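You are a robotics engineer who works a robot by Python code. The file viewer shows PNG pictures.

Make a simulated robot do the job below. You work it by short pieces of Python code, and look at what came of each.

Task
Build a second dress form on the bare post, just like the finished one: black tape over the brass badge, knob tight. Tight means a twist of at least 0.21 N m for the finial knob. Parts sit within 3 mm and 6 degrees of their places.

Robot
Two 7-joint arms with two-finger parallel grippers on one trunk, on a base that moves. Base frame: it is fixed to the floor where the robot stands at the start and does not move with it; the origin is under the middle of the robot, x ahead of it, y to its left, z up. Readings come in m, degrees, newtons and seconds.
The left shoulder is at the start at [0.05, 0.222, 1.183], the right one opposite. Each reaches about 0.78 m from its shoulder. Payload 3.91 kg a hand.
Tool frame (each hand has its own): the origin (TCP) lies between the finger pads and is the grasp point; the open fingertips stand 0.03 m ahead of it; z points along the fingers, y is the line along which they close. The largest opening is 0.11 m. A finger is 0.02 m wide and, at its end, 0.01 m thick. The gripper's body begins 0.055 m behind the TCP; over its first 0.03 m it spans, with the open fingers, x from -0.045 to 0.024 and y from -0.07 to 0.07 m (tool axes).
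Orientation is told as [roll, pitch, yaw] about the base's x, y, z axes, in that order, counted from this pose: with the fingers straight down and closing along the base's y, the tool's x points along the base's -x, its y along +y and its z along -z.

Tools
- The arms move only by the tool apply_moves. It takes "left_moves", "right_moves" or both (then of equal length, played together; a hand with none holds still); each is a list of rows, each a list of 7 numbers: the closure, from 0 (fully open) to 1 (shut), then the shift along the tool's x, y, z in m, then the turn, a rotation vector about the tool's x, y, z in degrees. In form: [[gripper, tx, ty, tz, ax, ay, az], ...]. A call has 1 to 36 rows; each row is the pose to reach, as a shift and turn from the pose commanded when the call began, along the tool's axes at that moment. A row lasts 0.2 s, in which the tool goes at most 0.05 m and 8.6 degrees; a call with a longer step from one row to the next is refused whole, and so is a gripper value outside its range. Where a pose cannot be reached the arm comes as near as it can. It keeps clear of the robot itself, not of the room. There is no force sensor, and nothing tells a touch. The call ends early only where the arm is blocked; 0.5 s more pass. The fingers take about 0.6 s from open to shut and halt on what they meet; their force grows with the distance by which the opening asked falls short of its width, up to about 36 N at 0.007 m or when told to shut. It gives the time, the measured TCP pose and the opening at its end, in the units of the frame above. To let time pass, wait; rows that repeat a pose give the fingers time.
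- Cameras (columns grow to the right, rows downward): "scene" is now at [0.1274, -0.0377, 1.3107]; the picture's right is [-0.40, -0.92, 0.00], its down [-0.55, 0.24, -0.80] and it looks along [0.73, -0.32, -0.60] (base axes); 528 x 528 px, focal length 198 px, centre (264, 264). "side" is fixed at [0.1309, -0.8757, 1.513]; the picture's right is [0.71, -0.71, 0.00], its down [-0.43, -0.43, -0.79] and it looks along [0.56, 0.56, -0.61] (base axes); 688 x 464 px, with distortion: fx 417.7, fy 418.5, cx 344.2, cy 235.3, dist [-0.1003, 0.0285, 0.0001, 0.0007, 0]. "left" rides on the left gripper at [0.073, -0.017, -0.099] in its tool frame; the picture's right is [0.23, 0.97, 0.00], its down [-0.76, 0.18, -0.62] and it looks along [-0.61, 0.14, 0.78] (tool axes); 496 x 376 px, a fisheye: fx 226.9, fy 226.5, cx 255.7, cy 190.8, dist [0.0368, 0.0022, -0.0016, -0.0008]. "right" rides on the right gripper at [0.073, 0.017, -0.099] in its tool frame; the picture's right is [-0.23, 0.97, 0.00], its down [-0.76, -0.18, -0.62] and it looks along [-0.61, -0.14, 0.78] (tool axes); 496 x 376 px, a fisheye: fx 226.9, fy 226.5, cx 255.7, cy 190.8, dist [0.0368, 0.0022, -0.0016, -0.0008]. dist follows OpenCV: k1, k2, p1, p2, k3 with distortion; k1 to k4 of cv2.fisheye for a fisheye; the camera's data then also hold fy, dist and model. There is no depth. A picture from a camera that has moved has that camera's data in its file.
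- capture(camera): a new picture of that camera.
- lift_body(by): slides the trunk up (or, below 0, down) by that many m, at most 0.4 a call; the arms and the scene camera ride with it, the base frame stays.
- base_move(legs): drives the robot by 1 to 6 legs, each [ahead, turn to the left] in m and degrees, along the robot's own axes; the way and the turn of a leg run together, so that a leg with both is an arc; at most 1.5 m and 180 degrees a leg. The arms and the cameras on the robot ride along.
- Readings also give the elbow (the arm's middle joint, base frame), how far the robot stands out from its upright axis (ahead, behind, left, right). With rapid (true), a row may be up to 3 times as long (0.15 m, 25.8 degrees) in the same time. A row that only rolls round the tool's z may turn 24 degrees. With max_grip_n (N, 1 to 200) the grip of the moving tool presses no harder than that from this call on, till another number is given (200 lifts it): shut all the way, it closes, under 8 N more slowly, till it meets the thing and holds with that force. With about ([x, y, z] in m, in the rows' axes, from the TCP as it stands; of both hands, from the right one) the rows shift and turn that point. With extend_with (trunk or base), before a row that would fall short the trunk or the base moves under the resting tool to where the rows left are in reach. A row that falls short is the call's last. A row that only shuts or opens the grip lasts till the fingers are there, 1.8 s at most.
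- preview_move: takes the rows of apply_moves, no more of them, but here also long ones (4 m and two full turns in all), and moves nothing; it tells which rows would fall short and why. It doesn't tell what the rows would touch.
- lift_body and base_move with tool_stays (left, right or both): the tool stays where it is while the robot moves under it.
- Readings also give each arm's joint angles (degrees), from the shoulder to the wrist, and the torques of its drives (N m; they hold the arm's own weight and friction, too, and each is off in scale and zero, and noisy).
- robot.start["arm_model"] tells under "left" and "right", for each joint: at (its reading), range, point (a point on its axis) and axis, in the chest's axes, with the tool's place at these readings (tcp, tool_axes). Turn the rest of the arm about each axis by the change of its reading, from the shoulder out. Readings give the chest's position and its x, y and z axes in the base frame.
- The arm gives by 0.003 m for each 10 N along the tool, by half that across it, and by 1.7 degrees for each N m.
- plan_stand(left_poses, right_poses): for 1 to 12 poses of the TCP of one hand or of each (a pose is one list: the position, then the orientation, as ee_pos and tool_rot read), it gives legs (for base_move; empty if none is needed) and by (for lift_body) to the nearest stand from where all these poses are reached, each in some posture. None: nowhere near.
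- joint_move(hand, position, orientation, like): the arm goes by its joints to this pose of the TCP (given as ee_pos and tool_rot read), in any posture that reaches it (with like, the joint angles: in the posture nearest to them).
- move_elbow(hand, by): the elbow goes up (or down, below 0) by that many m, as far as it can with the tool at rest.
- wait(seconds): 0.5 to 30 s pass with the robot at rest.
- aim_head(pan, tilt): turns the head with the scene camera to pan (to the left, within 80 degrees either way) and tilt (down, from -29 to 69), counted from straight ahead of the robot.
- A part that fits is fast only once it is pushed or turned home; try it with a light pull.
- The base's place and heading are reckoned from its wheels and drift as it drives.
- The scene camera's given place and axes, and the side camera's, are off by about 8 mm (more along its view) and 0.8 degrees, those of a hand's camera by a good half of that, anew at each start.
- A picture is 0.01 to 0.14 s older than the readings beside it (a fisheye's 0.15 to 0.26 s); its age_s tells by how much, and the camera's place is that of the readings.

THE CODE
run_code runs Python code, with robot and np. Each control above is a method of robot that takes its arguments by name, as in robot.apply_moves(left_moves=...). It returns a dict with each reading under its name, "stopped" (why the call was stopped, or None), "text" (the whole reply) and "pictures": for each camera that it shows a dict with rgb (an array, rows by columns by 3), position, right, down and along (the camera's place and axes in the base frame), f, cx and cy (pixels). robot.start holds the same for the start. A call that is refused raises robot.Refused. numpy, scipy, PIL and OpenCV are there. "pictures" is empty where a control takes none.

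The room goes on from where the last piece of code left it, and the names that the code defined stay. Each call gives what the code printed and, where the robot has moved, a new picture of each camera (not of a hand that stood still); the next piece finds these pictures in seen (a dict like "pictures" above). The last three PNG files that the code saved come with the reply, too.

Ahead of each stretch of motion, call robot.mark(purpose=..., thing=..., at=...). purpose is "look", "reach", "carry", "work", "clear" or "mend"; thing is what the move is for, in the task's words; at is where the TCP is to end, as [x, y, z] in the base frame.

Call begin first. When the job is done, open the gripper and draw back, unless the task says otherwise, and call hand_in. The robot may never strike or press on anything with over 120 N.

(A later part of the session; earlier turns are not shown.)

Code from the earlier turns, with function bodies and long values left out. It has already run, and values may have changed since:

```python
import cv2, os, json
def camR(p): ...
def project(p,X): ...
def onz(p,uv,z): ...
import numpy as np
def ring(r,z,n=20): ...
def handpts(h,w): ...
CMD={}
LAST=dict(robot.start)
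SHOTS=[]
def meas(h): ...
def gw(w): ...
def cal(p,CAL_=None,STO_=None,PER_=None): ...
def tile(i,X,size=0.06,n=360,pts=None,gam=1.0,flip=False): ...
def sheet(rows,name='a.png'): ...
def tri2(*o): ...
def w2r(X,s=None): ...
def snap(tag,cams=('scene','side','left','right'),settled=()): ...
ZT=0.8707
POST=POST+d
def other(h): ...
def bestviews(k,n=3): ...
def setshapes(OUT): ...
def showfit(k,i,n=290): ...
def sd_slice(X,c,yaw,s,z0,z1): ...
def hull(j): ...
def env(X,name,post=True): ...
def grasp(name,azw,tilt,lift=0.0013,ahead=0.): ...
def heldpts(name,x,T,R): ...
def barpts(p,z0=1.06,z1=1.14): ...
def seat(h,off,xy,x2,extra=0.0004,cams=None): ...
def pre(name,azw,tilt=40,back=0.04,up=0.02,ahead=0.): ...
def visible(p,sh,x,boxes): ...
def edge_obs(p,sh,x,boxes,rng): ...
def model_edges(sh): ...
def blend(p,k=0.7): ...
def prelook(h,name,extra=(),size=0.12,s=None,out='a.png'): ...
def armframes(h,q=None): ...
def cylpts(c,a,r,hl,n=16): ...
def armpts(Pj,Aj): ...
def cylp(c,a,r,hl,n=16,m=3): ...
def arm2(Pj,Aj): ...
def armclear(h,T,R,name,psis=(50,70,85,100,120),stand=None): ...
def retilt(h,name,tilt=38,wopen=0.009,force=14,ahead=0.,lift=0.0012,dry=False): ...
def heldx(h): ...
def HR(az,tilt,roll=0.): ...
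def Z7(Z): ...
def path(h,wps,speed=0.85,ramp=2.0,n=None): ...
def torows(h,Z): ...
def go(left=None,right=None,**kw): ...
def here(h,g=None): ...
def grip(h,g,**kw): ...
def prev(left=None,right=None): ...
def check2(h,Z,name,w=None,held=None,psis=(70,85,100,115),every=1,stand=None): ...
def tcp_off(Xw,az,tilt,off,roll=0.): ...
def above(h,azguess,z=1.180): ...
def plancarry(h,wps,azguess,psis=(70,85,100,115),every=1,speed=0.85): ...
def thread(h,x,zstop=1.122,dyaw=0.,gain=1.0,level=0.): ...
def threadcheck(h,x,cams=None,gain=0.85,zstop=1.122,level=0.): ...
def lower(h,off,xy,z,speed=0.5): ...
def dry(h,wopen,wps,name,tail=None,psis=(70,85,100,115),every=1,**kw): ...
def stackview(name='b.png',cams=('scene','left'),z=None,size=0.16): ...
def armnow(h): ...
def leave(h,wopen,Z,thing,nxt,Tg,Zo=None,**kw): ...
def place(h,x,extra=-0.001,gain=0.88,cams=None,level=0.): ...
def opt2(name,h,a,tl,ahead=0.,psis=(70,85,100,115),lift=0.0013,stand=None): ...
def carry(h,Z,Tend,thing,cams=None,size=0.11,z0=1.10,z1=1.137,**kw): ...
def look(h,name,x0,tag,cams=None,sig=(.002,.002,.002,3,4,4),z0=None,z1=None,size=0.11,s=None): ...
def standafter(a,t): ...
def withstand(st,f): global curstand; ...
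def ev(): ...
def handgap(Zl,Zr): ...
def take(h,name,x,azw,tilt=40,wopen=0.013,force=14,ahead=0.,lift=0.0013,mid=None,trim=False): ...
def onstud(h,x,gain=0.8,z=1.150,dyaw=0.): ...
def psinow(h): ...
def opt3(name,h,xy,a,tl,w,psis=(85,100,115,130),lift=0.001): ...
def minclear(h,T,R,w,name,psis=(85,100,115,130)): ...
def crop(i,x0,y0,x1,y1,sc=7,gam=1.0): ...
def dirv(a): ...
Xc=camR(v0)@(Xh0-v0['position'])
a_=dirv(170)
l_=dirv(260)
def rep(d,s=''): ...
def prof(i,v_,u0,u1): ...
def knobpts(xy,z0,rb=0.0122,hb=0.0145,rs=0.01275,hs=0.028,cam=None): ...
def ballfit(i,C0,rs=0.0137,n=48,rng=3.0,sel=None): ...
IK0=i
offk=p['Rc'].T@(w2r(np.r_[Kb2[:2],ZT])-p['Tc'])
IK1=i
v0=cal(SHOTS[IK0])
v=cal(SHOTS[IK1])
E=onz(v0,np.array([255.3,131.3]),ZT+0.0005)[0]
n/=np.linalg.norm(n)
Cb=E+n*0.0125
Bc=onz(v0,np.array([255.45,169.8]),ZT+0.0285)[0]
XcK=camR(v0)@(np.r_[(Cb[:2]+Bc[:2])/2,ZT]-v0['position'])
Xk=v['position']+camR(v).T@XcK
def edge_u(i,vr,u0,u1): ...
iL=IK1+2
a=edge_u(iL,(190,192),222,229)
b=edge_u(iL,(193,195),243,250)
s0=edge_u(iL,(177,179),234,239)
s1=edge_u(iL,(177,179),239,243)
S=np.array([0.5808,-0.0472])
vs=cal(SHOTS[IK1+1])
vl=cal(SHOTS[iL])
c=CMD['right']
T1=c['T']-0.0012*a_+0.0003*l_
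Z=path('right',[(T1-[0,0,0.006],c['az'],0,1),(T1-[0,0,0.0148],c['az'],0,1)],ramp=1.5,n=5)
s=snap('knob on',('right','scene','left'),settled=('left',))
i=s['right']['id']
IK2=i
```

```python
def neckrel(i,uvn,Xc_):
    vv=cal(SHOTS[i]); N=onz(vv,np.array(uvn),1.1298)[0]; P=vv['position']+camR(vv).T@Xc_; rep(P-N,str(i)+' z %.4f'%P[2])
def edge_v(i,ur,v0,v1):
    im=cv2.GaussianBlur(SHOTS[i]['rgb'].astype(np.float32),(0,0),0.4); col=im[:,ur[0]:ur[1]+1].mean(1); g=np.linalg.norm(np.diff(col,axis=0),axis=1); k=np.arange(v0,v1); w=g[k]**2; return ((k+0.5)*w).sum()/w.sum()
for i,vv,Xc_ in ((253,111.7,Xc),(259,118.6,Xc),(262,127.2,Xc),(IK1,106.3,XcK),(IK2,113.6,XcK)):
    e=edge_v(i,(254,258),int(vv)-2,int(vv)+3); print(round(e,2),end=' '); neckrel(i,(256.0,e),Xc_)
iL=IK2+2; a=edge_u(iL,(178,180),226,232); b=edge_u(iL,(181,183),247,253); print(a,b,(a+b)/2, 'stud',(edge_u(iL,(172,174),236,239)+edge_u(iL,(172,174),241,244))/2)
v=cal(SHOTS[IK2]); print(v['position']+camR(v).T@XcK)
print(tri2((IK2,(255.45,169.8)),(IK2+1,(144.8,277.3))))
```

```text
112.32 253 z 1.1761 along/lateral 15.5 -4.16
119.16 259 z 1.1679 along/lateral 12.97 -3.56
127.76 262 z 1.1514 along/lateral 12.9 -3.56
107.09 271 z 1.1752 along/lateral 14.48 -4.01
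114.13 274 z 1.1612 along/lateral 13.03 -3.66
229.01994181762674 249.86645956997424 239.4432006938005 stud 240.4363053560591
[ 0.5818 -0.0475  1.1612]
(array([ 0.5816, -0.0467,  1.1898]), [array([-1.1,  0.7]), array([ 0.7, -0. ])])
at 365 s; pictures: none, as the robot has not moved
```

```python
TQ=[]
def tq(n=6):
    out=[]
    for k in range(n):
        r=robot.capture(camera='side'); 
        if 'right_joint torques' in r: out.append(r['right_joint torques'])
    return np.array(out) if out else np.array([LAST['right_joint torques']])
def Jz():
    Pj,Aj,_,_=armframes('right'); T=meas('right')[0]; J=np.array([np.r_[np.cross(Aj[k],T-Pj[k]),Aj[k]] for k in range(7)]); return J
print(tq(3)); print(Jz().round(2)); tq0=np.array(LAST['right_joint torques'])
c=CMD['right']; go(right=path('right',[(c['T']-[0,0,0.004],c['az'],0,1)],ramp=1.0,n=3))
print(LAST['right_joint torques'],np.array(LAST['right_joint torques'])-tq0)
def knoblook(tag,ref=None):
    s=snap(tag,('right','scene','left'),settled=('left',)); i=s['right']['id']
    sheet([[crop(i,215,100,295,200,7,0.8),crop(i+1,133,268,177,316,15,0.7)[:700],crop(i+2,218,152,262,200,15,0.7)[:700]]],'a.png'); return i
IK3=knoblook('knob on 2'); e=edge_v(IK3,(254,258),113,120); print(e); neckrel(IK3,(256,e),XcK); print(ballfit(IK3,np.r_[POST,1.186],sel=np.r_[50:131:8,230:311:8]),edge_v(IK3,(253,257),128,135),edge_v(IK2,(253,257),128,135))
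```

```text
[[ 8.74  2.18  3.62 -2.84 -0.03 -0.06  0.01]]
[[ 0.03  0.    0.33  0.04 -1.    0.  ]
 [ 0.23 -0.26  0.13  0.51  0.02 -0.86]
 [-0.13  0.19  0.27  0.85 -0.13  0.5 ]
 [-0.26 -0.04 -0.15 -0.5   0.08  0.86]
 [-0.19  0.03  0.    0.15  0.99 -0.  ]
 [ 0.03  0.19 -0.    0.99 -0.15 -0.  ]
 [ 0.    0.   -0.   -0.   -0.   -1.  ]]
right at [ 0.5835 -0.0457  1.1996] az,tilt [169.8   0.1] err mm [-1.3 -0.3 -0.9] rot [ 0.02  0.1  -0.2 ] w 0.0259 q [120.3, 9.4, -95.9, 90.5, 120.0, -89.4, -88.3] elbow [0.5271, -0.3294, 1.3847] chest [0.2091, -0.0881, 1.2354]
[8.84, 1.58, 3.38, -2.44, -0.1, 0.0, 0.03] [ 0.1  -0.6  -0.24  0.4  -0.07  0.06  0.02]
right #277 TCP by camera data - cmd mm [ 1.5 -0.1  0.2] [ 0.1   0.15 -0.15]
left #279 TCP by camera data - cmd mm [0.5 0.9 1.2] [-0.28  0.06  0.1 ]
116.49539128233587
277 z 1.1579 along/lateral 12.25 -3.41
(array([255.4043, 170.1403]), np.float64(23.02618485682335), np.float64(0.19178728753332663)) 131.58484781166584 131.39857135218836
at 366 s; pictures: scene, right, side, a.png
```

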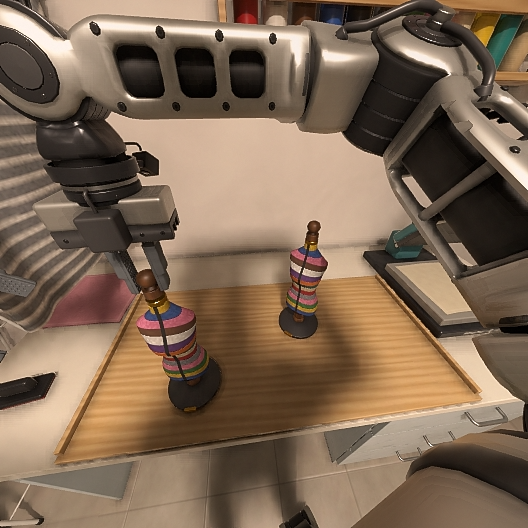

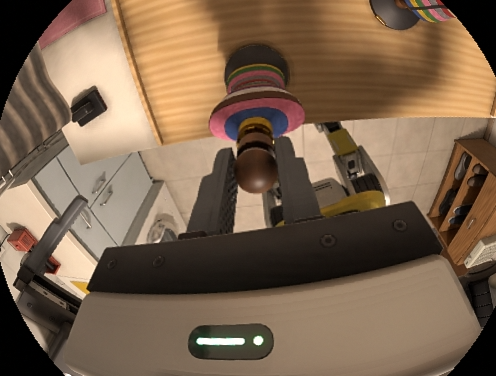

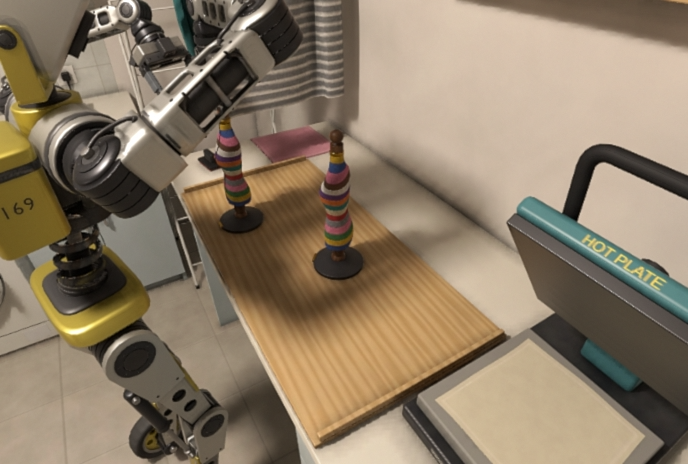

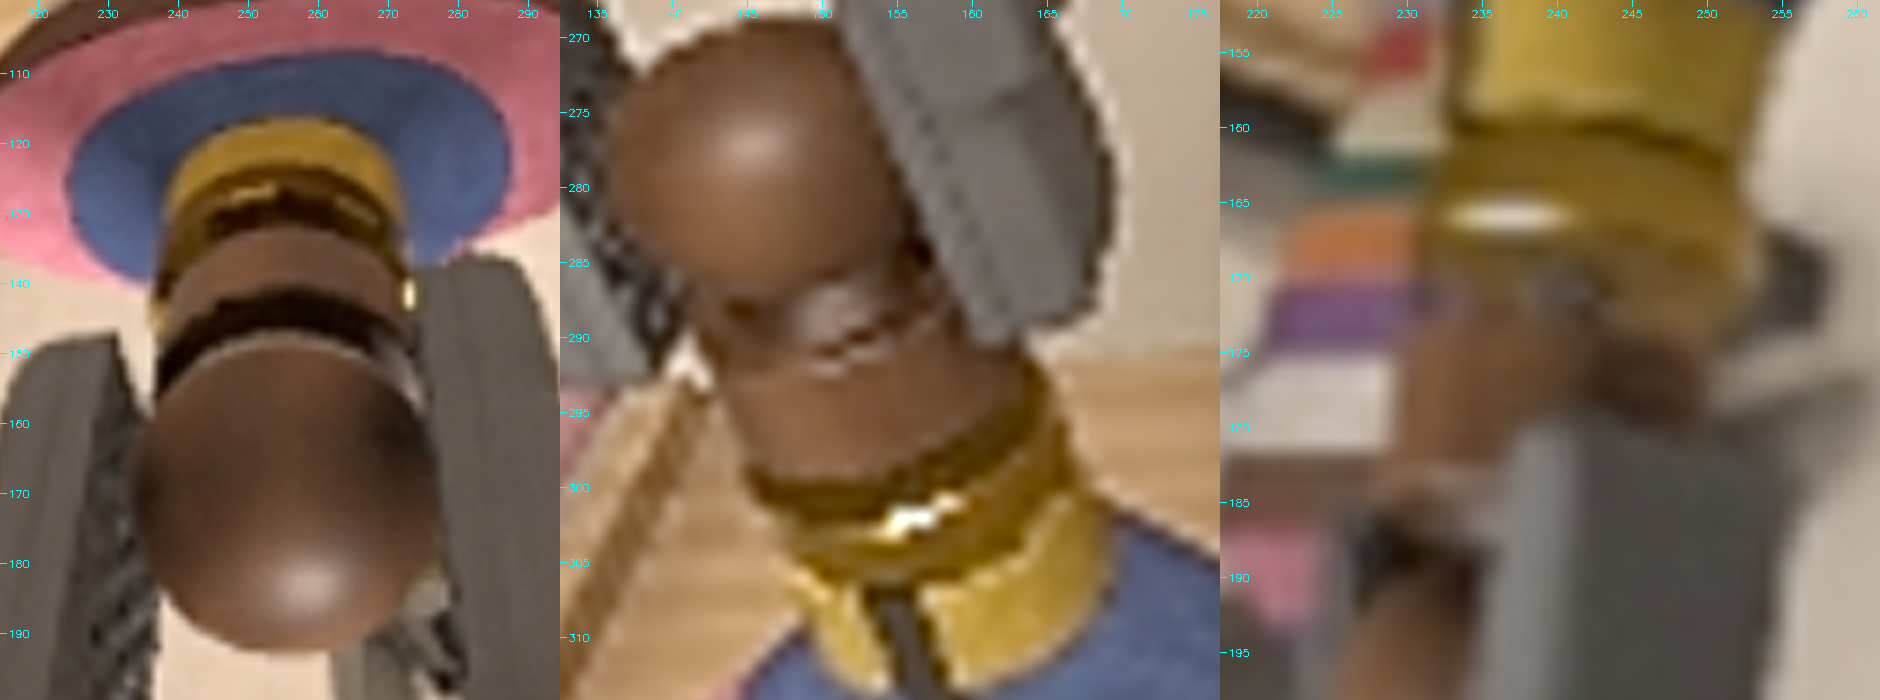

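```python
TQ0=np.mean([[8.97,1.8,3.51,-2.38,0.05,0.07,0.0],[8.74,2.18,3.62,-2.84,-0.03,-0.06,0.01],[8.84,1.58,3.38,-2.44,-0.1,0,0.03]],0)
def force():
    d=np.array(LAST['right_joint torques'])-TQ0; J=Jz(); w=1/np.array([.3,.3,.2,.25,.08,.08]); F_=np.linalg.lstsq(J[:6,:3]*w[:,None],d[:6]*w,rcond=None)[0]
    print('torques',LAST['right_joint torques'],'force by the hand',F_.round(1),'tq7',d[6].round(2)); return F_
c=CMD['right']; go(right=path('right',[(c['T']-[0,0,0.0035],c['az'],0,1)],ramp=1.0,n=3)); force()
IK4=knoblook('knob on 3'); e=edge_v(IK4,(254,258),114,122); print(e); neckrel(IK4,(256,e),XcK); print(ballfit(IK4,np.r_[POST,1.183],sel=np.r_[50:131:8,230:311:8]),edge_v(IK4,(253,257),129,135))
```

```text
right at [ 0.5825 -0.0464  1.1986] az,tilt [169.8   0.1] err mm [-2.3 -1.   1.6] rot [ 0.02  0.1  -0.2 ] w 0.0259 q [120.1, 9.5, -96.0, 90.8, 119.8, -89.2, -88.2] elbow [0.5267, -0.3266, 1.3824] chest [0.2079, -0.0873, 1.2357]
torques [8.23, 1.59, 2.62, -2.52, -0.31, -0.19, 0.0] force by the hand [ 1.1 -1.  -2.3] tq7 -0.01
right #280 TCP by camera data - cmd mm [-1.6 -0.9  0.7] [-0.    0.1  -0.04]
left #282 TCP by camera data - cmd mm [-1.   1.1  1.2] [-0.39 -0.09 -0.  ]
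116.04831711896698
280 z 1.1549 along/lateral 13.68 -3.75
(array([248.5255, 168.0991]), np.float64(23.08970557659878), np.float64(1.0837187120925886)) 131.36631983789337
at 367 s; pictures: scene, side, a.png
```

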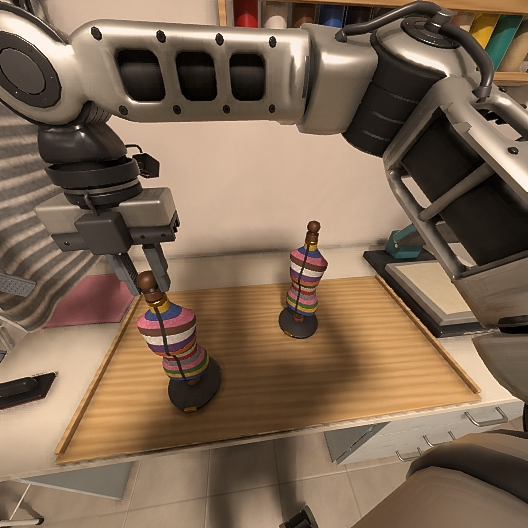

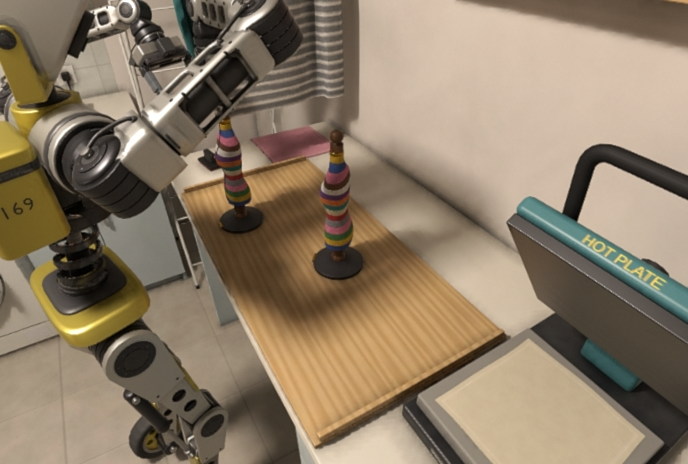

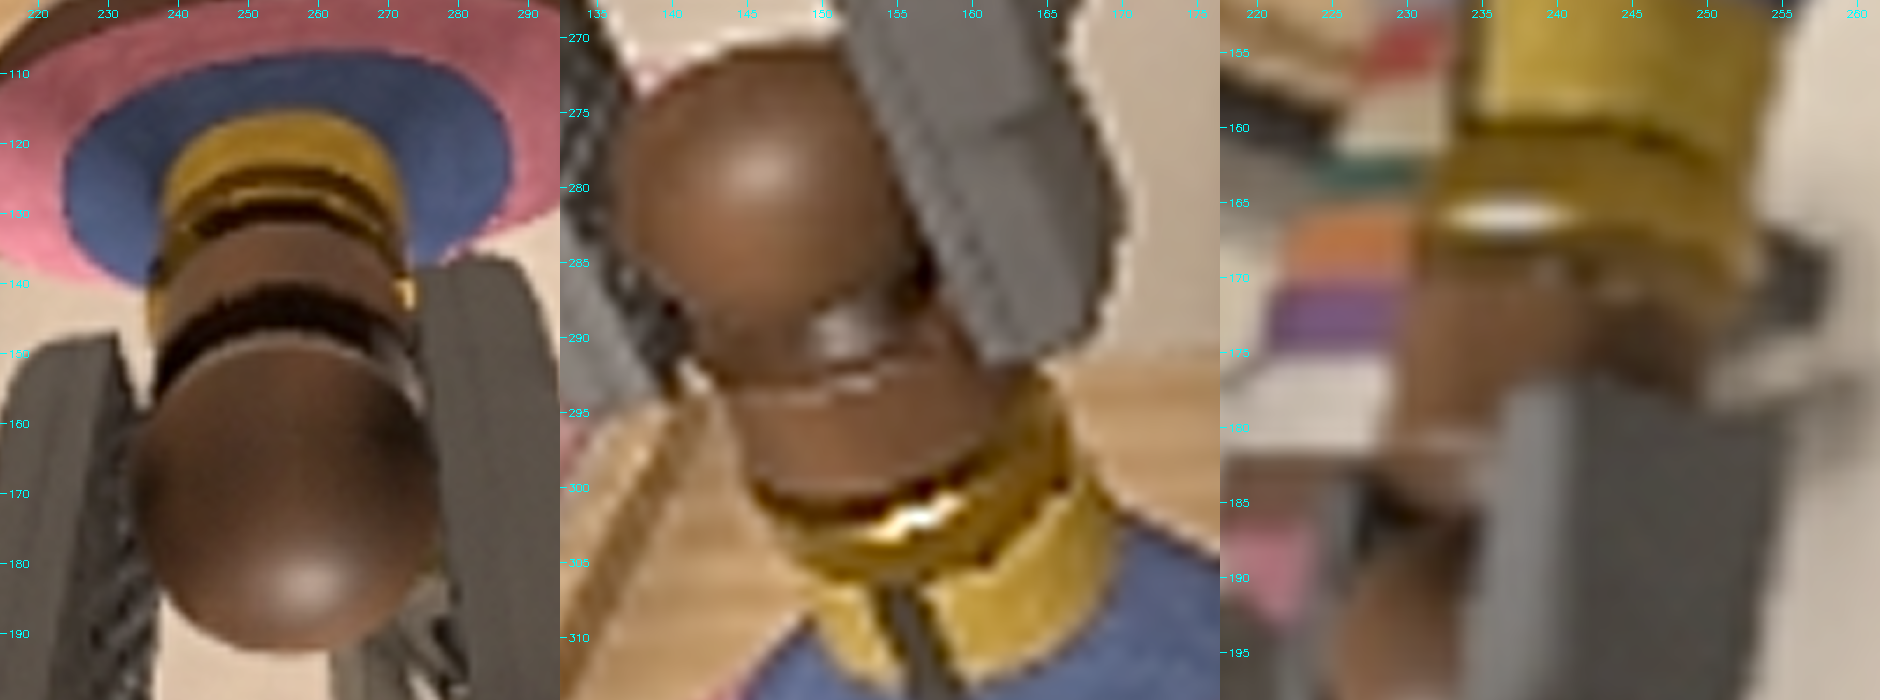

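```python
c=CMD['right']; OFFK=np.array([-0.0006,-0.0001,0.]); AX=c['T']+c['R']@OFFK
def turnrows(az0,az1,z0,z1,g=1,step=14,ramp=1.5,offk=None,ax=None):
    offk=OFFK if offk is None else offk; ax=AX if ax is None else ax
    n=max(2,int(np.ceil(abs(az1-az0)/step+ramp))); k=np.arange(n)+0.5; v=np.minimum(1,np.minimum(k,n-k)/ramp); v=np.cumsum(v)/v.sum()
    return np.array([np.r_[np.r_[(ax-HR(az0+(az1-az0)*t,0,0)@offk)[:2],z0+(z1-z0)*t],az0+(az1-az0)*t,0,g,0] for t in v])
Zt=np.array([np.r_[c['T'],a,0,1,0] for a in np.arange(260,-125,-20)])
handgap(np.array([here('left',CMD['left']['g'])]*len(Zt)),Zt); print(Zt[:,3])
check2('right',Zt,'knob',w=0.026,psis=(100,115))
print(LAST["right joints allow a turn about the tool's z of"])
print(robot.preview_move(right_moves=torows('right',Zt[5:]))['text'])
```

```text
hand to hand [60, 85, 82, 82, 82, 82, 85, 90, 97, 90, 85, 82, 82, 82, 76, 56, 51, 51, 60, 85]
[ 260.  240.  220.  200.  180.  160.  140.  120.  100.   80.   60.   40.   20.    0.  -20.  -40.  -60.  -80. -100. -120.]
Traceback (most recent call last):
  File "code229", line 8, in <module>
    check2('right',Zt,'knob',w=0.026,psis=(100,115))
    ~~~~~~^^^^^^^^^^^^^^^^^^^^^^^^^^^^^^^^^^^^^^^^^^
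  File "code107", line 67, in check2
    s+=' | q4 %d q6 %d q7 %d mg %s arm %s'%(Q[0,0,3],Q[0,idx[2],5],Q[0,idx[2],6],mg[0,idx].round().astype(int),(np.array(c)*1000).round().astype(int))
                                                         ~~~^^^
IndexError: list index out of range
at 367 s; pictures: none, as the robot has not moved
```

```python
check2('right',Zt,'knob',w=0.026,psis=(85,100,115))
print(LAST["right joints allow a turn about the tool's z of"])
Z=turnrows(170,-100,c['T'][2],c['T'][2]-0.002); print(len(Z))
print(robot.preview_move(right_moves=torows('right',Z))['text'])
print([X.shape for X in handpts('right',0.026)],[ (X.min(0).round(3),X.max(0).round(3)) for X in handpts('right',0.026)])
```

```text
0 [ 0.585 -0.045  1.197]  260  0 post 9 stack 22 tab 296 | q4 90 q6 -87 q7 -179 mg [ 0 -3 -8] arm [ 71 129 185]
 1 [ 0.585 -0.045  1.197]  240  0 post 9 stack 22 tab 296 | q4 90 q6 -87 q7 -159 mg [ 8 17 12] arm [ 71 129 185]
 2 [ 0.585 -0.045  1.197]  220  0 post 9 stack 22 tab 296 | q4 90 q6 -87 q7 -139 mg [ 8 18 28] arm [ 71 129 185]
 3 [ 0.585 -0.045  1.197]  200  0 post 9 stack 22 tab 296 | q4 90 q6 -87 q7 -119 mg [ 8 18 28] arm [ 71 129 185]
 4 [ 0.585 -0.045  1.197]  180  0 post 9 stack 22 tab 296 | q4 90 q6 -87 q7 -99 mg [ 8 18 28] arm [ 71 129 185]
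 5 [ 0.585 -0.045  1.197]  160  0 post 9 stack 22 tab 296 | q4 90 q6 -87 q7 -79 mg [ 8 18 28] arm [ 71 129 185]
 6 [ 0.585 -0.045  1.197]  140  0 post 9 stack 22 tab 296 | q4 90 q6 -87 q7 -59 mg [ 8 18 28] arm [ 71 129 185]
 7 [ 0.585 -0.045  1.197]  120  0 post 9 stack 22 tab 296 | q4 90 q6 -87 q7 -39 mg [ 8 18 28] arm [ 71 129 185]
 8 [ 0.585 -0.045  1.197]  100  0 post 9 stack 22 tab 296 | q4 90 q6 -87 q7 -19 mg [ 8 18 28] arm [ 71 129 185]
 9 [ 0.585 -0.045  1.197]   80  0 post 9 stack 22 tab 296 | q4 90 q6 -87 q7 0 mg [ 8 18 28] arm [ 71 129 185]
10 [ 0.585 -0.045  1.197]   60  0 post 9 stack 22 tab 296 | q4 90 q6 -87 q7 20 mg [ 8 18 28] arm [ 71 129 185]
11 [ 0.585 -0.045  1.197]   40  0 post 9 stack 22 tab 296 | q4 90 q6 -87 q7 40 mg [ 8 18 28] arm [ 71 129 185]
12 [ 0.585 -0.045  1.197]   20  0 post 9 stack 22 tab 296 | q4 90 q6 -87 q7 60 mg [ 8 18 28] arm [ 71 129 185]
13 [ 0.585 -0.045  1.197]    0  0 post 9 stack 22 tab 296 | q4 90 q6 -87 q7 80 mg [ 8 18 28] arm [ 71 129 185]
14 [ 0.585 -0.045  1.197]  -20  0 post 9 stack 22 tab 296 | q4 90 q6 -87 q7 100 mg [ 8 18 28] arm [ 71 129 185]
15 [ 0.585 -0.045  1.197]  -40  0 post 9 stack 22 tab 296 | q4 90 q6 -87 q7 120 mg [ 8 18 28] arm [ 71 129 185]
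16 [ 0.585 -0.045  1.197]  -60  0 post 9 stack 22 tab 296 | q4 90 q6 -87 q7 140 mg [ 8 18 28] arm [ 71 129 185]
17 [ 0.585 -0.045  1.197]  -80  0 post 9 stack 22 tab 296 | q4 90 q6 -87 q7 160 mg [ 4  7 12] arm [ 71 129 185]
18 [ 0.585 -0.045  1.197] -100  0 post 9 stack 22 tab 296 | q4 90 q6 -87 q7 -179 mg [ 0 -3 -8] arm [ 71 129 185]
19 [ 0.585 -0.045  1.197] -120  0 post 9 stack 22 tab 296 | q4 90 q6 -87 q7 -159 mg [ 8 17 12] arm [ 71 129 185]
[290.0, -90.0]
21
every row is in reach
[(482, 3), (360, 3)] [(array([-0.05 , -0.06 , -0.215]), array([ 0.113,  0.06 , -0.055])), (array([-0.01 , -0.027, -0.055]), array([0.01 , 0.027, 0.03 ]))]
at 367 s; pictures: scene, side
```

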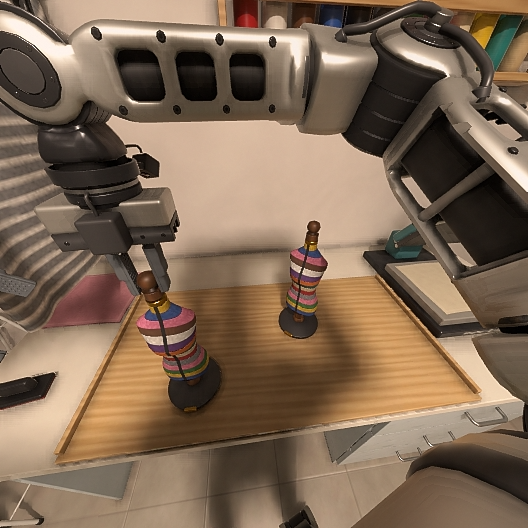

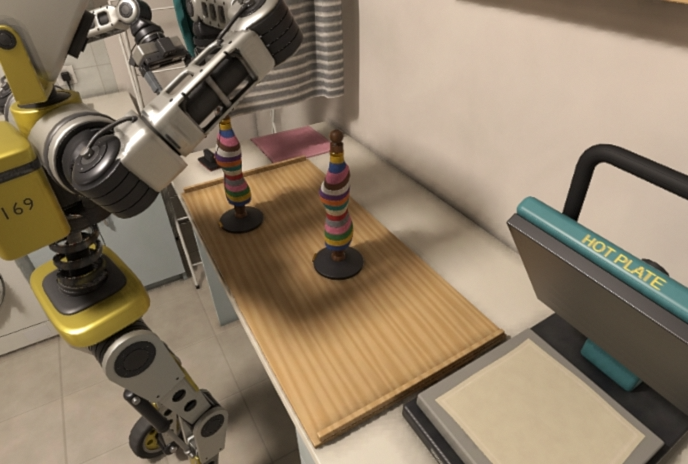

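```python
c=CMD['right']; z0=c['T'][2]
robot.mark(purpose='work',thing='finial knob',at=[float(c['T'][0]),float(c['T'][1]),float(z0-0.004)])
Z=turnrows(170,90,z0,z0-0.0012,step=12); print(len(Z))
try: go(right=Z)
except robot.Refused as e: print('refused',e); go(right=Z,rapid=True)
force()
def knoblook(tag):
    s=snap(tag,('right','scene','left'),settled=('left',)); i=s['right']['id']
    sheet([[crop(i,215,100,295,200,7,0.8),crop(i+1,133,268,177,316,15,0.7)[:700],crop(i+2,218,152,262,200,15,0.7)[:700]]],'a.png')
    sheet([[crop(i+1,160,365,230,420,9,0.7),crop(i+2,230,0,310,55,9,0.7)]],'b.png'); return i
IK5=knoblook('knob turn 1')
```

```text
9
right at [ 0.5814 -0.0459  1.1978] az,tilt [90.2  0.2] err mm [-2.8 -0.1  2. ] rot [0.2 0.2 0.2] w 0.0259 q [130.6, 7.5, -108.3, 91.2, 130.8, -79.9, -14.6] elbow [0.4942, -0.3206, 1.4266] chest [0.2079, -0.0873, 1.2357]
torques [7.38, 2.06, 1.43, -2.5, -0.18, 0.0, 0.06] force by the hand [ 1.7 -0.8 -5. ] tq7 0.05
right #283 TCP by camera data - cmd mm [-0.8 -1.2  1.9] [ 0.23 -0.01  0.14]
left #285 TCP by camera data - cmd mm [-0.9  1.1  1.1] [-0.39 -0.07 -0.  ]
at 369 s; pictures: scene, right, side, a.png, b.png
```

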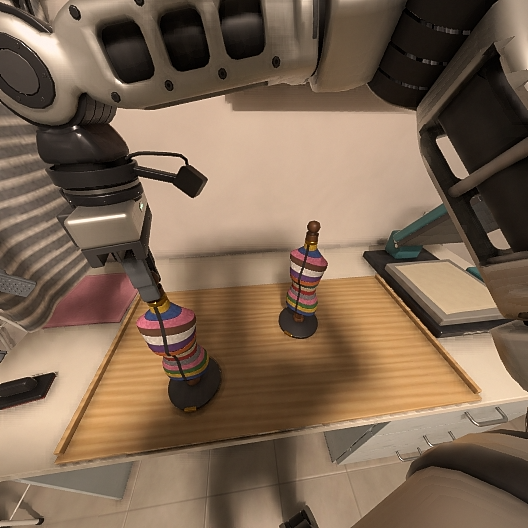

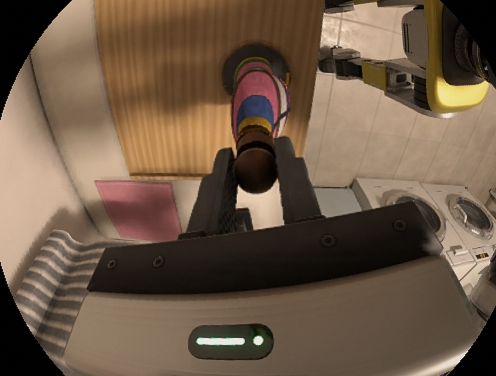

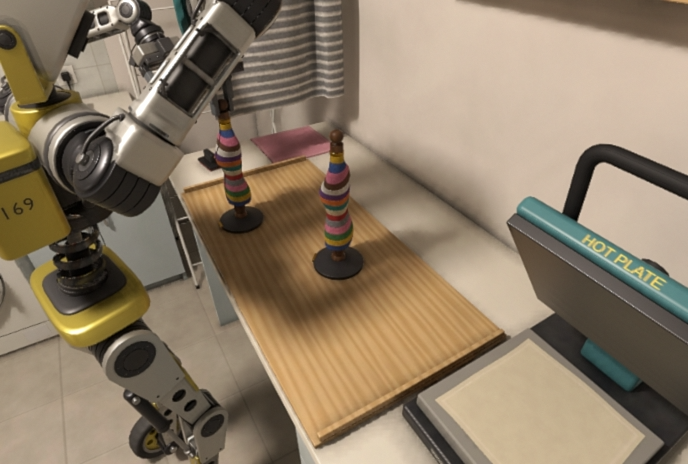

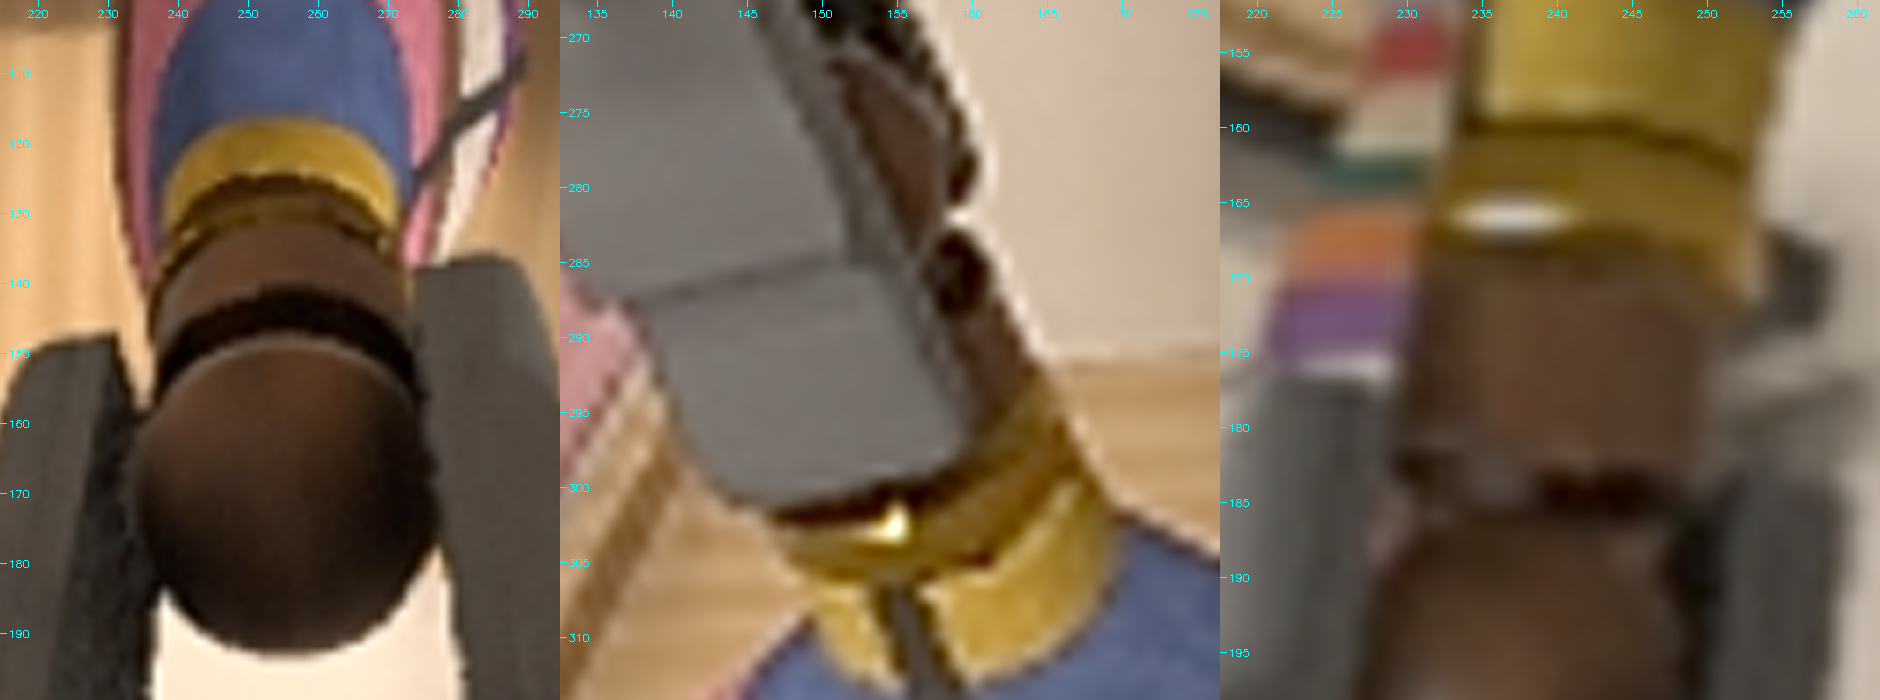

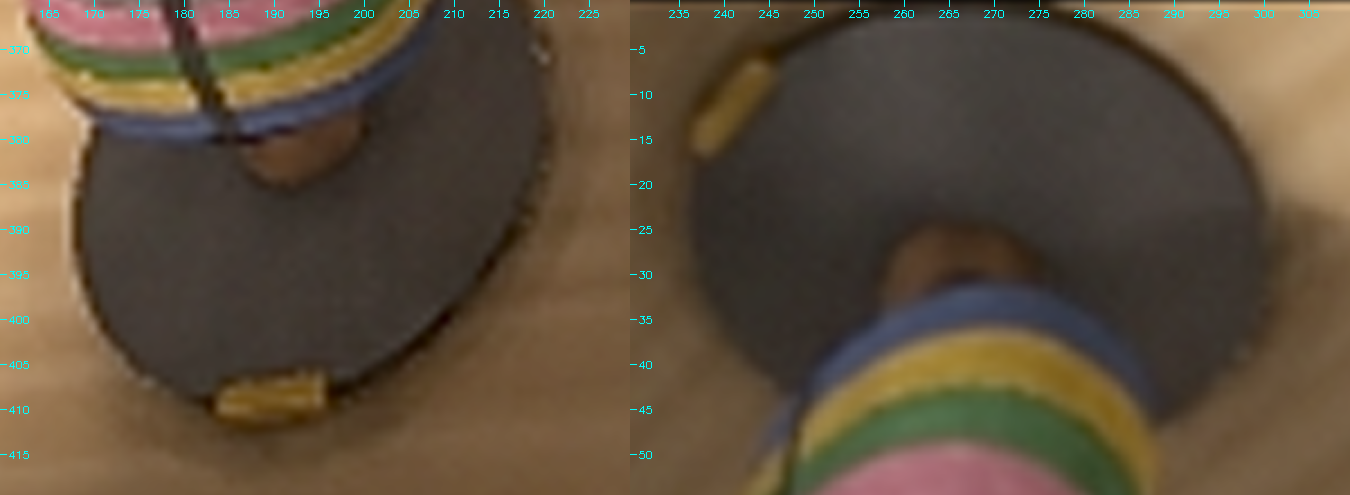

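```python
sheet([[crop(i+2,224,158,256,198,14,0.55) for i in (IK3,IK4,IK5)]],'a.png')
for i in (IK2,IK3,IK4,IK5):
    im=SHOTS[i+2]['rgb'].astype(float); col=im[:,234:237].mean(1); rg=(col[:,0]-col[:,2])/col.sum(1)
    print(i,' '.join('%d:%.2f'%(v_,rg[v_]) for v_ in range(165,180)))
    col=im[:,244:248].mean(1); rg=(col[:,1]-col[:,2])/col.sum(1)
    print('   ',' '.join('%d:%.2f'%(v_,rg[v_]) for v_ in range(165,180)))
for i in (IK2,IK3,IK4,IK5):
    print(i,edge_v(i,(253,257),128,135), edge_v(i,(254,258),189,196))
```

```text
274 165:0.24 166:0.14 167:0.25 168:0.40 169:0.35 170:0.30 171:0.21 172:0.12 173:0.05 174:0.02 175:0.03 176:0.08 177:0.20 178:0.29 179:0.33
    165:0.29 166:0.28 167:0.29 168:0.24 169:0.20 170:0.19 171:0.19 172:0.17 173:0.12 174:0.05 175:-0.05 176:-0.11 177:-0.10 178:-0.04 179:0.03
277 165:0.24 166:0.13 167:0.25 168:0.41 169:0.38 170:0.33 171:0.28 172:0.27 173:0.29 174:0.32 175:0.33 176:0.33 177:0.34 178:0.34 179:0.35
    165:0.29 166:0.28 167:0.29 168:0.25 169:0.21 170:0.20 171:0.19 172:0.16 173:0.15 174:0.15 175:0.14 176:0.14 177:0.12 178:0.13 179:0.11
280 165:0.22 166:0.11 167:0.21 168:0.47 169:0.42 170:0.39 171:0.33 172:0.33 173:0.33 174:0.34 175:0.35 176:0.34 177:0.34 178:0.30 179:0.26
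    165:0.28 166:0.26 167:0.29 168:0.26 169:0.22 170:0.18 171:0.15 172:0.17 173:0.16 174:0.14 175:0.14 176:0.14 177:0.10 178:0.06 179:0.04
283 165:0.24 166:0.13 167:0.23 168:0.47 169:0.39 170:0.35 171:0.31 172:0.31 173:0.32 174:0.32 175:0.31 176:0.33 177:0.32 178:0.31 179:0.29
    165:0.28 166:0.26 167:0.29 168:0.28 169:0.23 170:0.18 171:0.15 172:0.14 173:0.12 174:0.12 175:0.12 176:0.12 177:0.13 178:0.12 179:0.12
274 131.39857135218836 192.94178308605302
277 131.58484781166584 193.0652763137112
280 130.6685665324364 192.95946310884932
283 130.66517448878344 193.27518303708274
at 369 s; pictures: a.png
```

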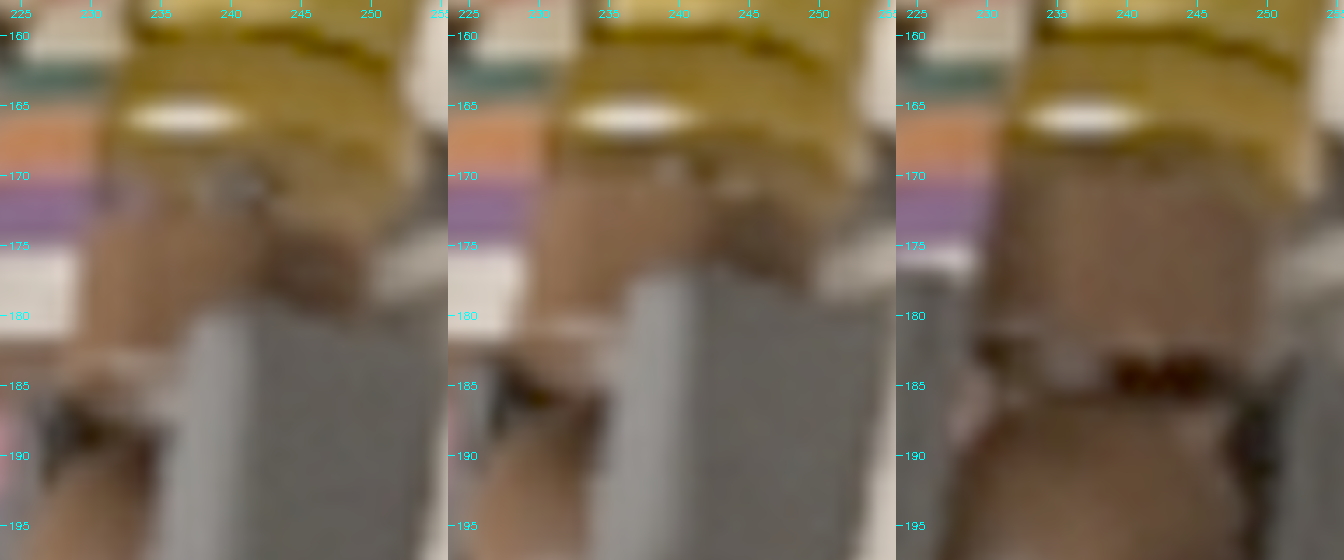

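```python
c=CMD['right']; z0=c['T'][2]
Z=turnrows(90,-80,z0,z0-0.0005,step=18); print(len(Z)); go(right=Z); force(); print(psinow('right'))
IK6=knoblook('knob turn 2')
sheet([[crop(i+2,224,158,256,198,14,0.55) for i in (IK4,IK5,IK6)]],'c.png')
```

```text
11
right at [ 0.5828 -0.0459  1.1978] az,tilt [-79.9  -0.3] err mm [-1.5 -1.3  2.5] rot [ 0.33 -0.14  0.1 ] w 0.0265 q [140.3, 3.0, -119.9, 91.1, 143.2, -72.4, 147.2] elbow [0.4657, -0.3021, 1.4587] chest [0.2082, -0.0878, 1.2345]
torques [7.15, 2.0, 0.66, -3.36, -0.35, 0.14, 0.05] force by the hand [ 3.8 -1.  -5.2] tq7 0.04
140.0
right #286 TCP by camera data - cmd mm [-1.5  0.2  2.1] [0.33 0.   0.13]
left #288 TCP by camera data - cmd mm [-1.1  1.2  1.2] [-0.4  -0.08  0.  ]
at 371 s; pictures: scene, right, side, a.png, b.png, c.png
```

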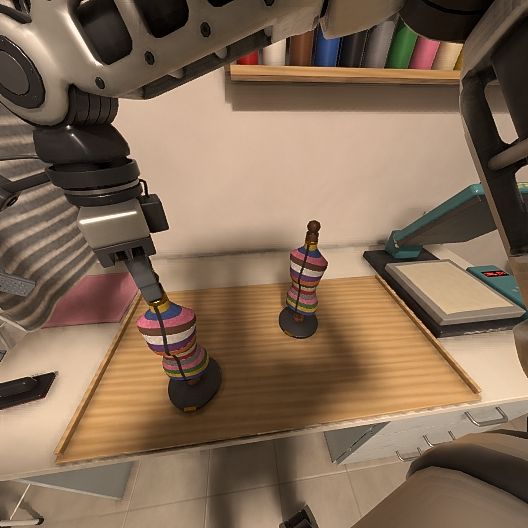

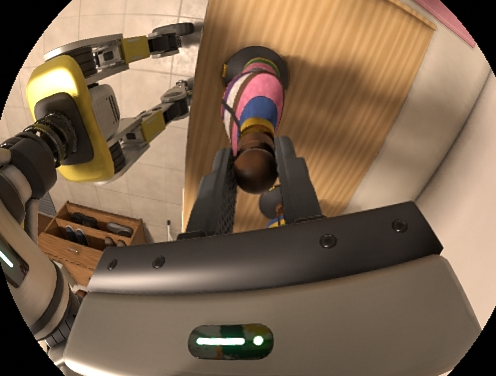

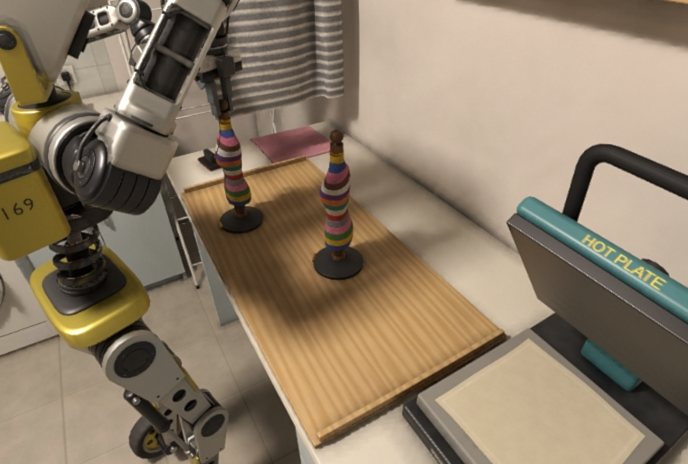

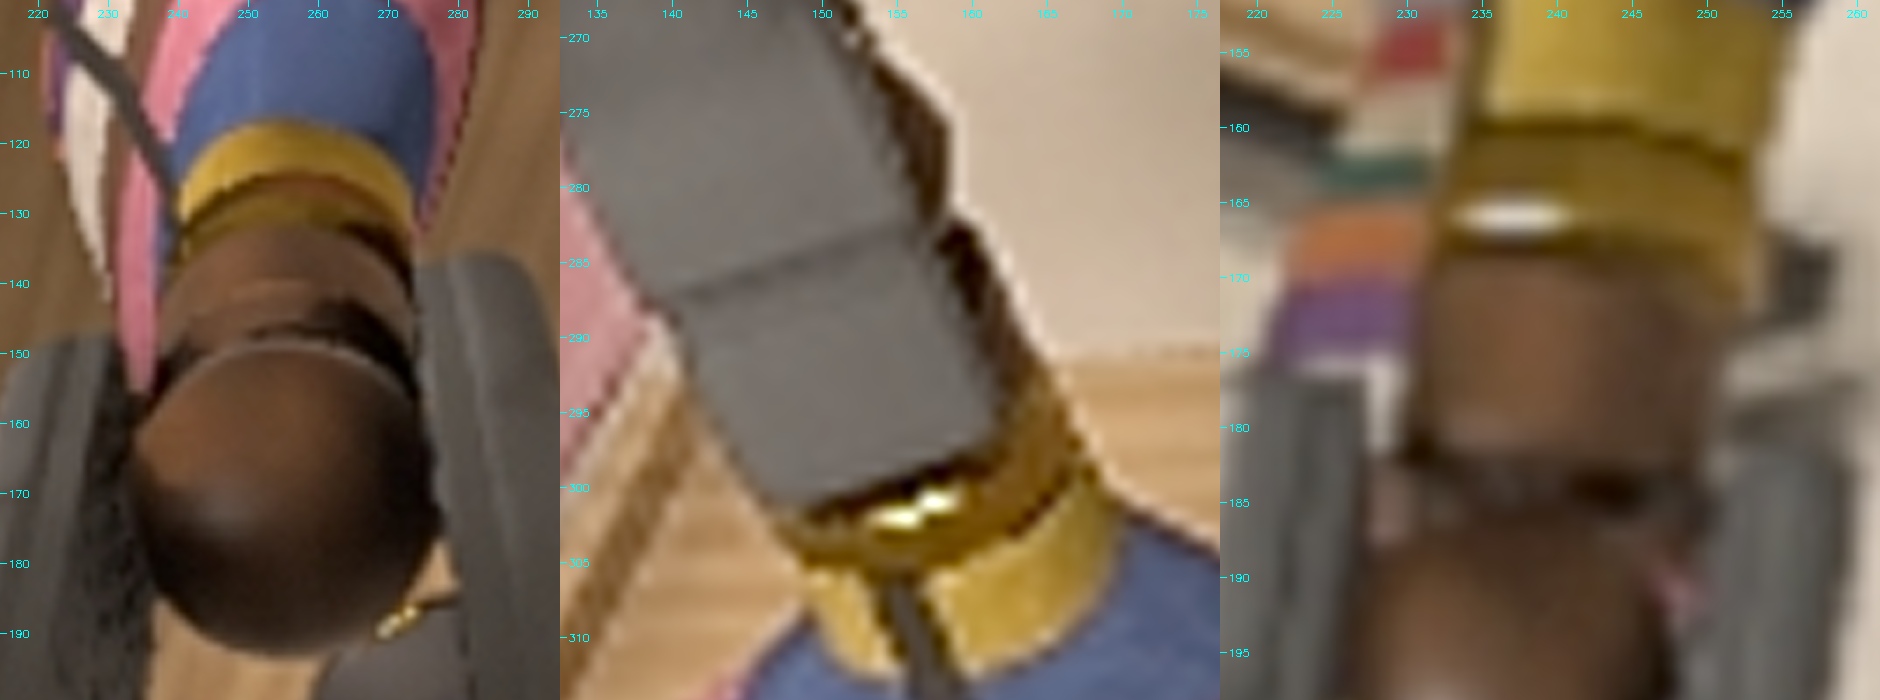

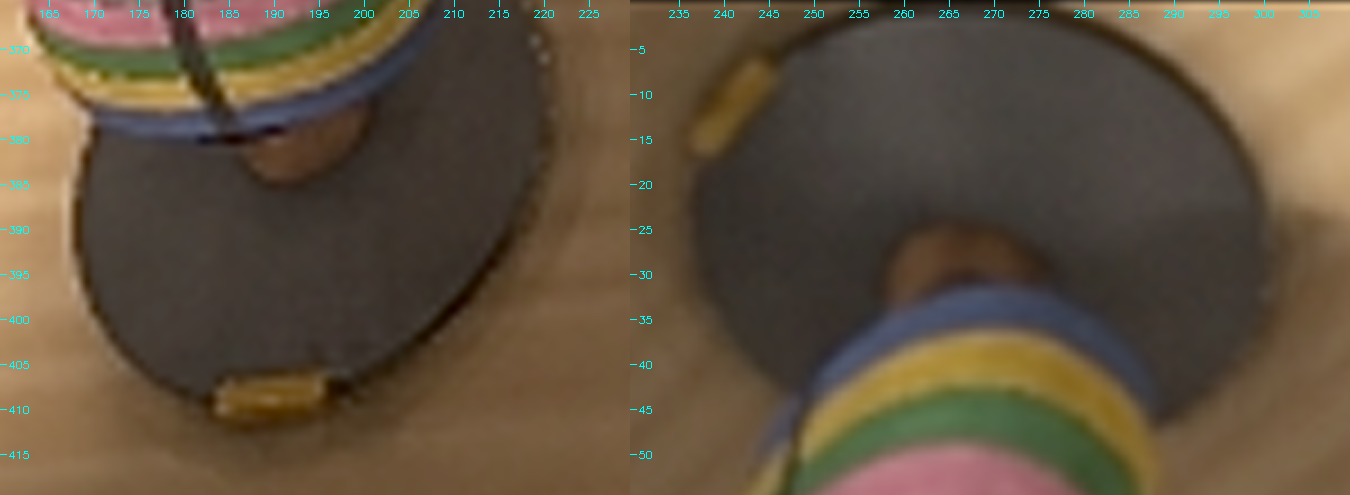

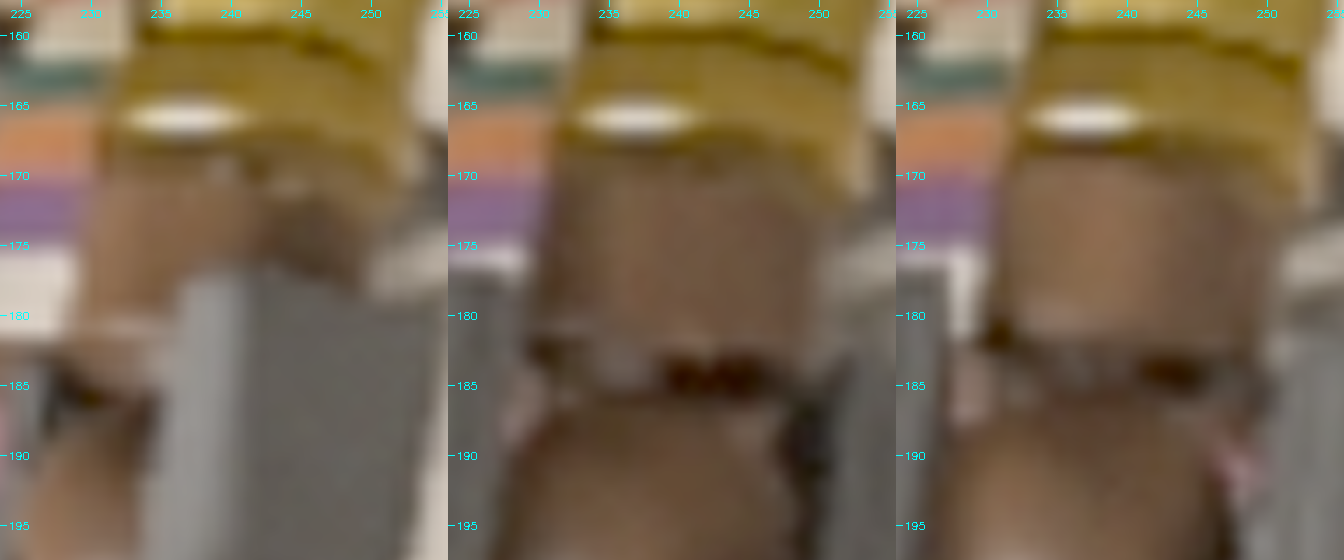

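```python
c=CMD['right']; z0=c['T'][2]; print(AX,z0)
g=gw(0.042); zf=1.1978
Z=turnrows(-80,235,zf,zf,g=g,step=22.5,offk=np.zeros(3)); Z=np.vstack([np.r_[c['T'][:2],z0+0.0015,-80,0,g,0],np.r_[AX[:2],zf,-80,0,g,0],Z]); print(len(Z))
print(robot.preview_move(right_moves=torows('right',Z))['text'])
go(right=Z); force(); print(psinow('right'))
IK7=knoblook('knob back 1'); p=SHOTS[IK7]
uv,r,e=ballfit(IK7,np.r_[0.5812,-0.047,1.182]); print(uv,r,e)
for zb in (1.181,1.183): B_=onz(cal(p),uv,zb)[0]; print(zb,p['Rc'].T@(w2r(B_)-p['Tc']))
sheet([[crop(i+2,224,158,256,210,14,0.55) for i in (IK6,IK7)]],'c.png')
```

```text
[ 0.5843 -0.0452  1.197 ] 1.1952635806209222
18
every row is in reach
right at [ 0.5858 -0.0463  1.198 ] az,tilt [-124.8    0.2] err mm [ 1.5 -1.1  0.2] rot [-0.11  0.2   0.2 ] w 0.0415 q [104.2, 8.4, -77.4, 90.5, 104.9, -104.3, -147.7] elbow [0.5527, -0.3214, 1.3125] chest [0.2084, -0.088, 1.2358]
torques [9.34, 0.41, 4.07, -1.29, 0.05, -0.11, -0.06] force by the hand [-1.7  0.1  1.1] tq7 -0.07
90.0
right #289 TCP by camera data - cmd mm [ 0.4 -0.2 -0.4] [-0.17  0.38  0.44]
left #291 TCP by camera data - cmd mm [0.  1.5 0.8] [-0.26  0.01  0.02]
[252.4583 171.1625] 22.801841780552248 0.28917602893118044
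1.181 [-0.0029 -0.0024  0.0164]
1.183 [-0.0016 -0.0021  0.0144]
at 375 s; pictures: scene, right, side, a.png, b.png, c.png
```

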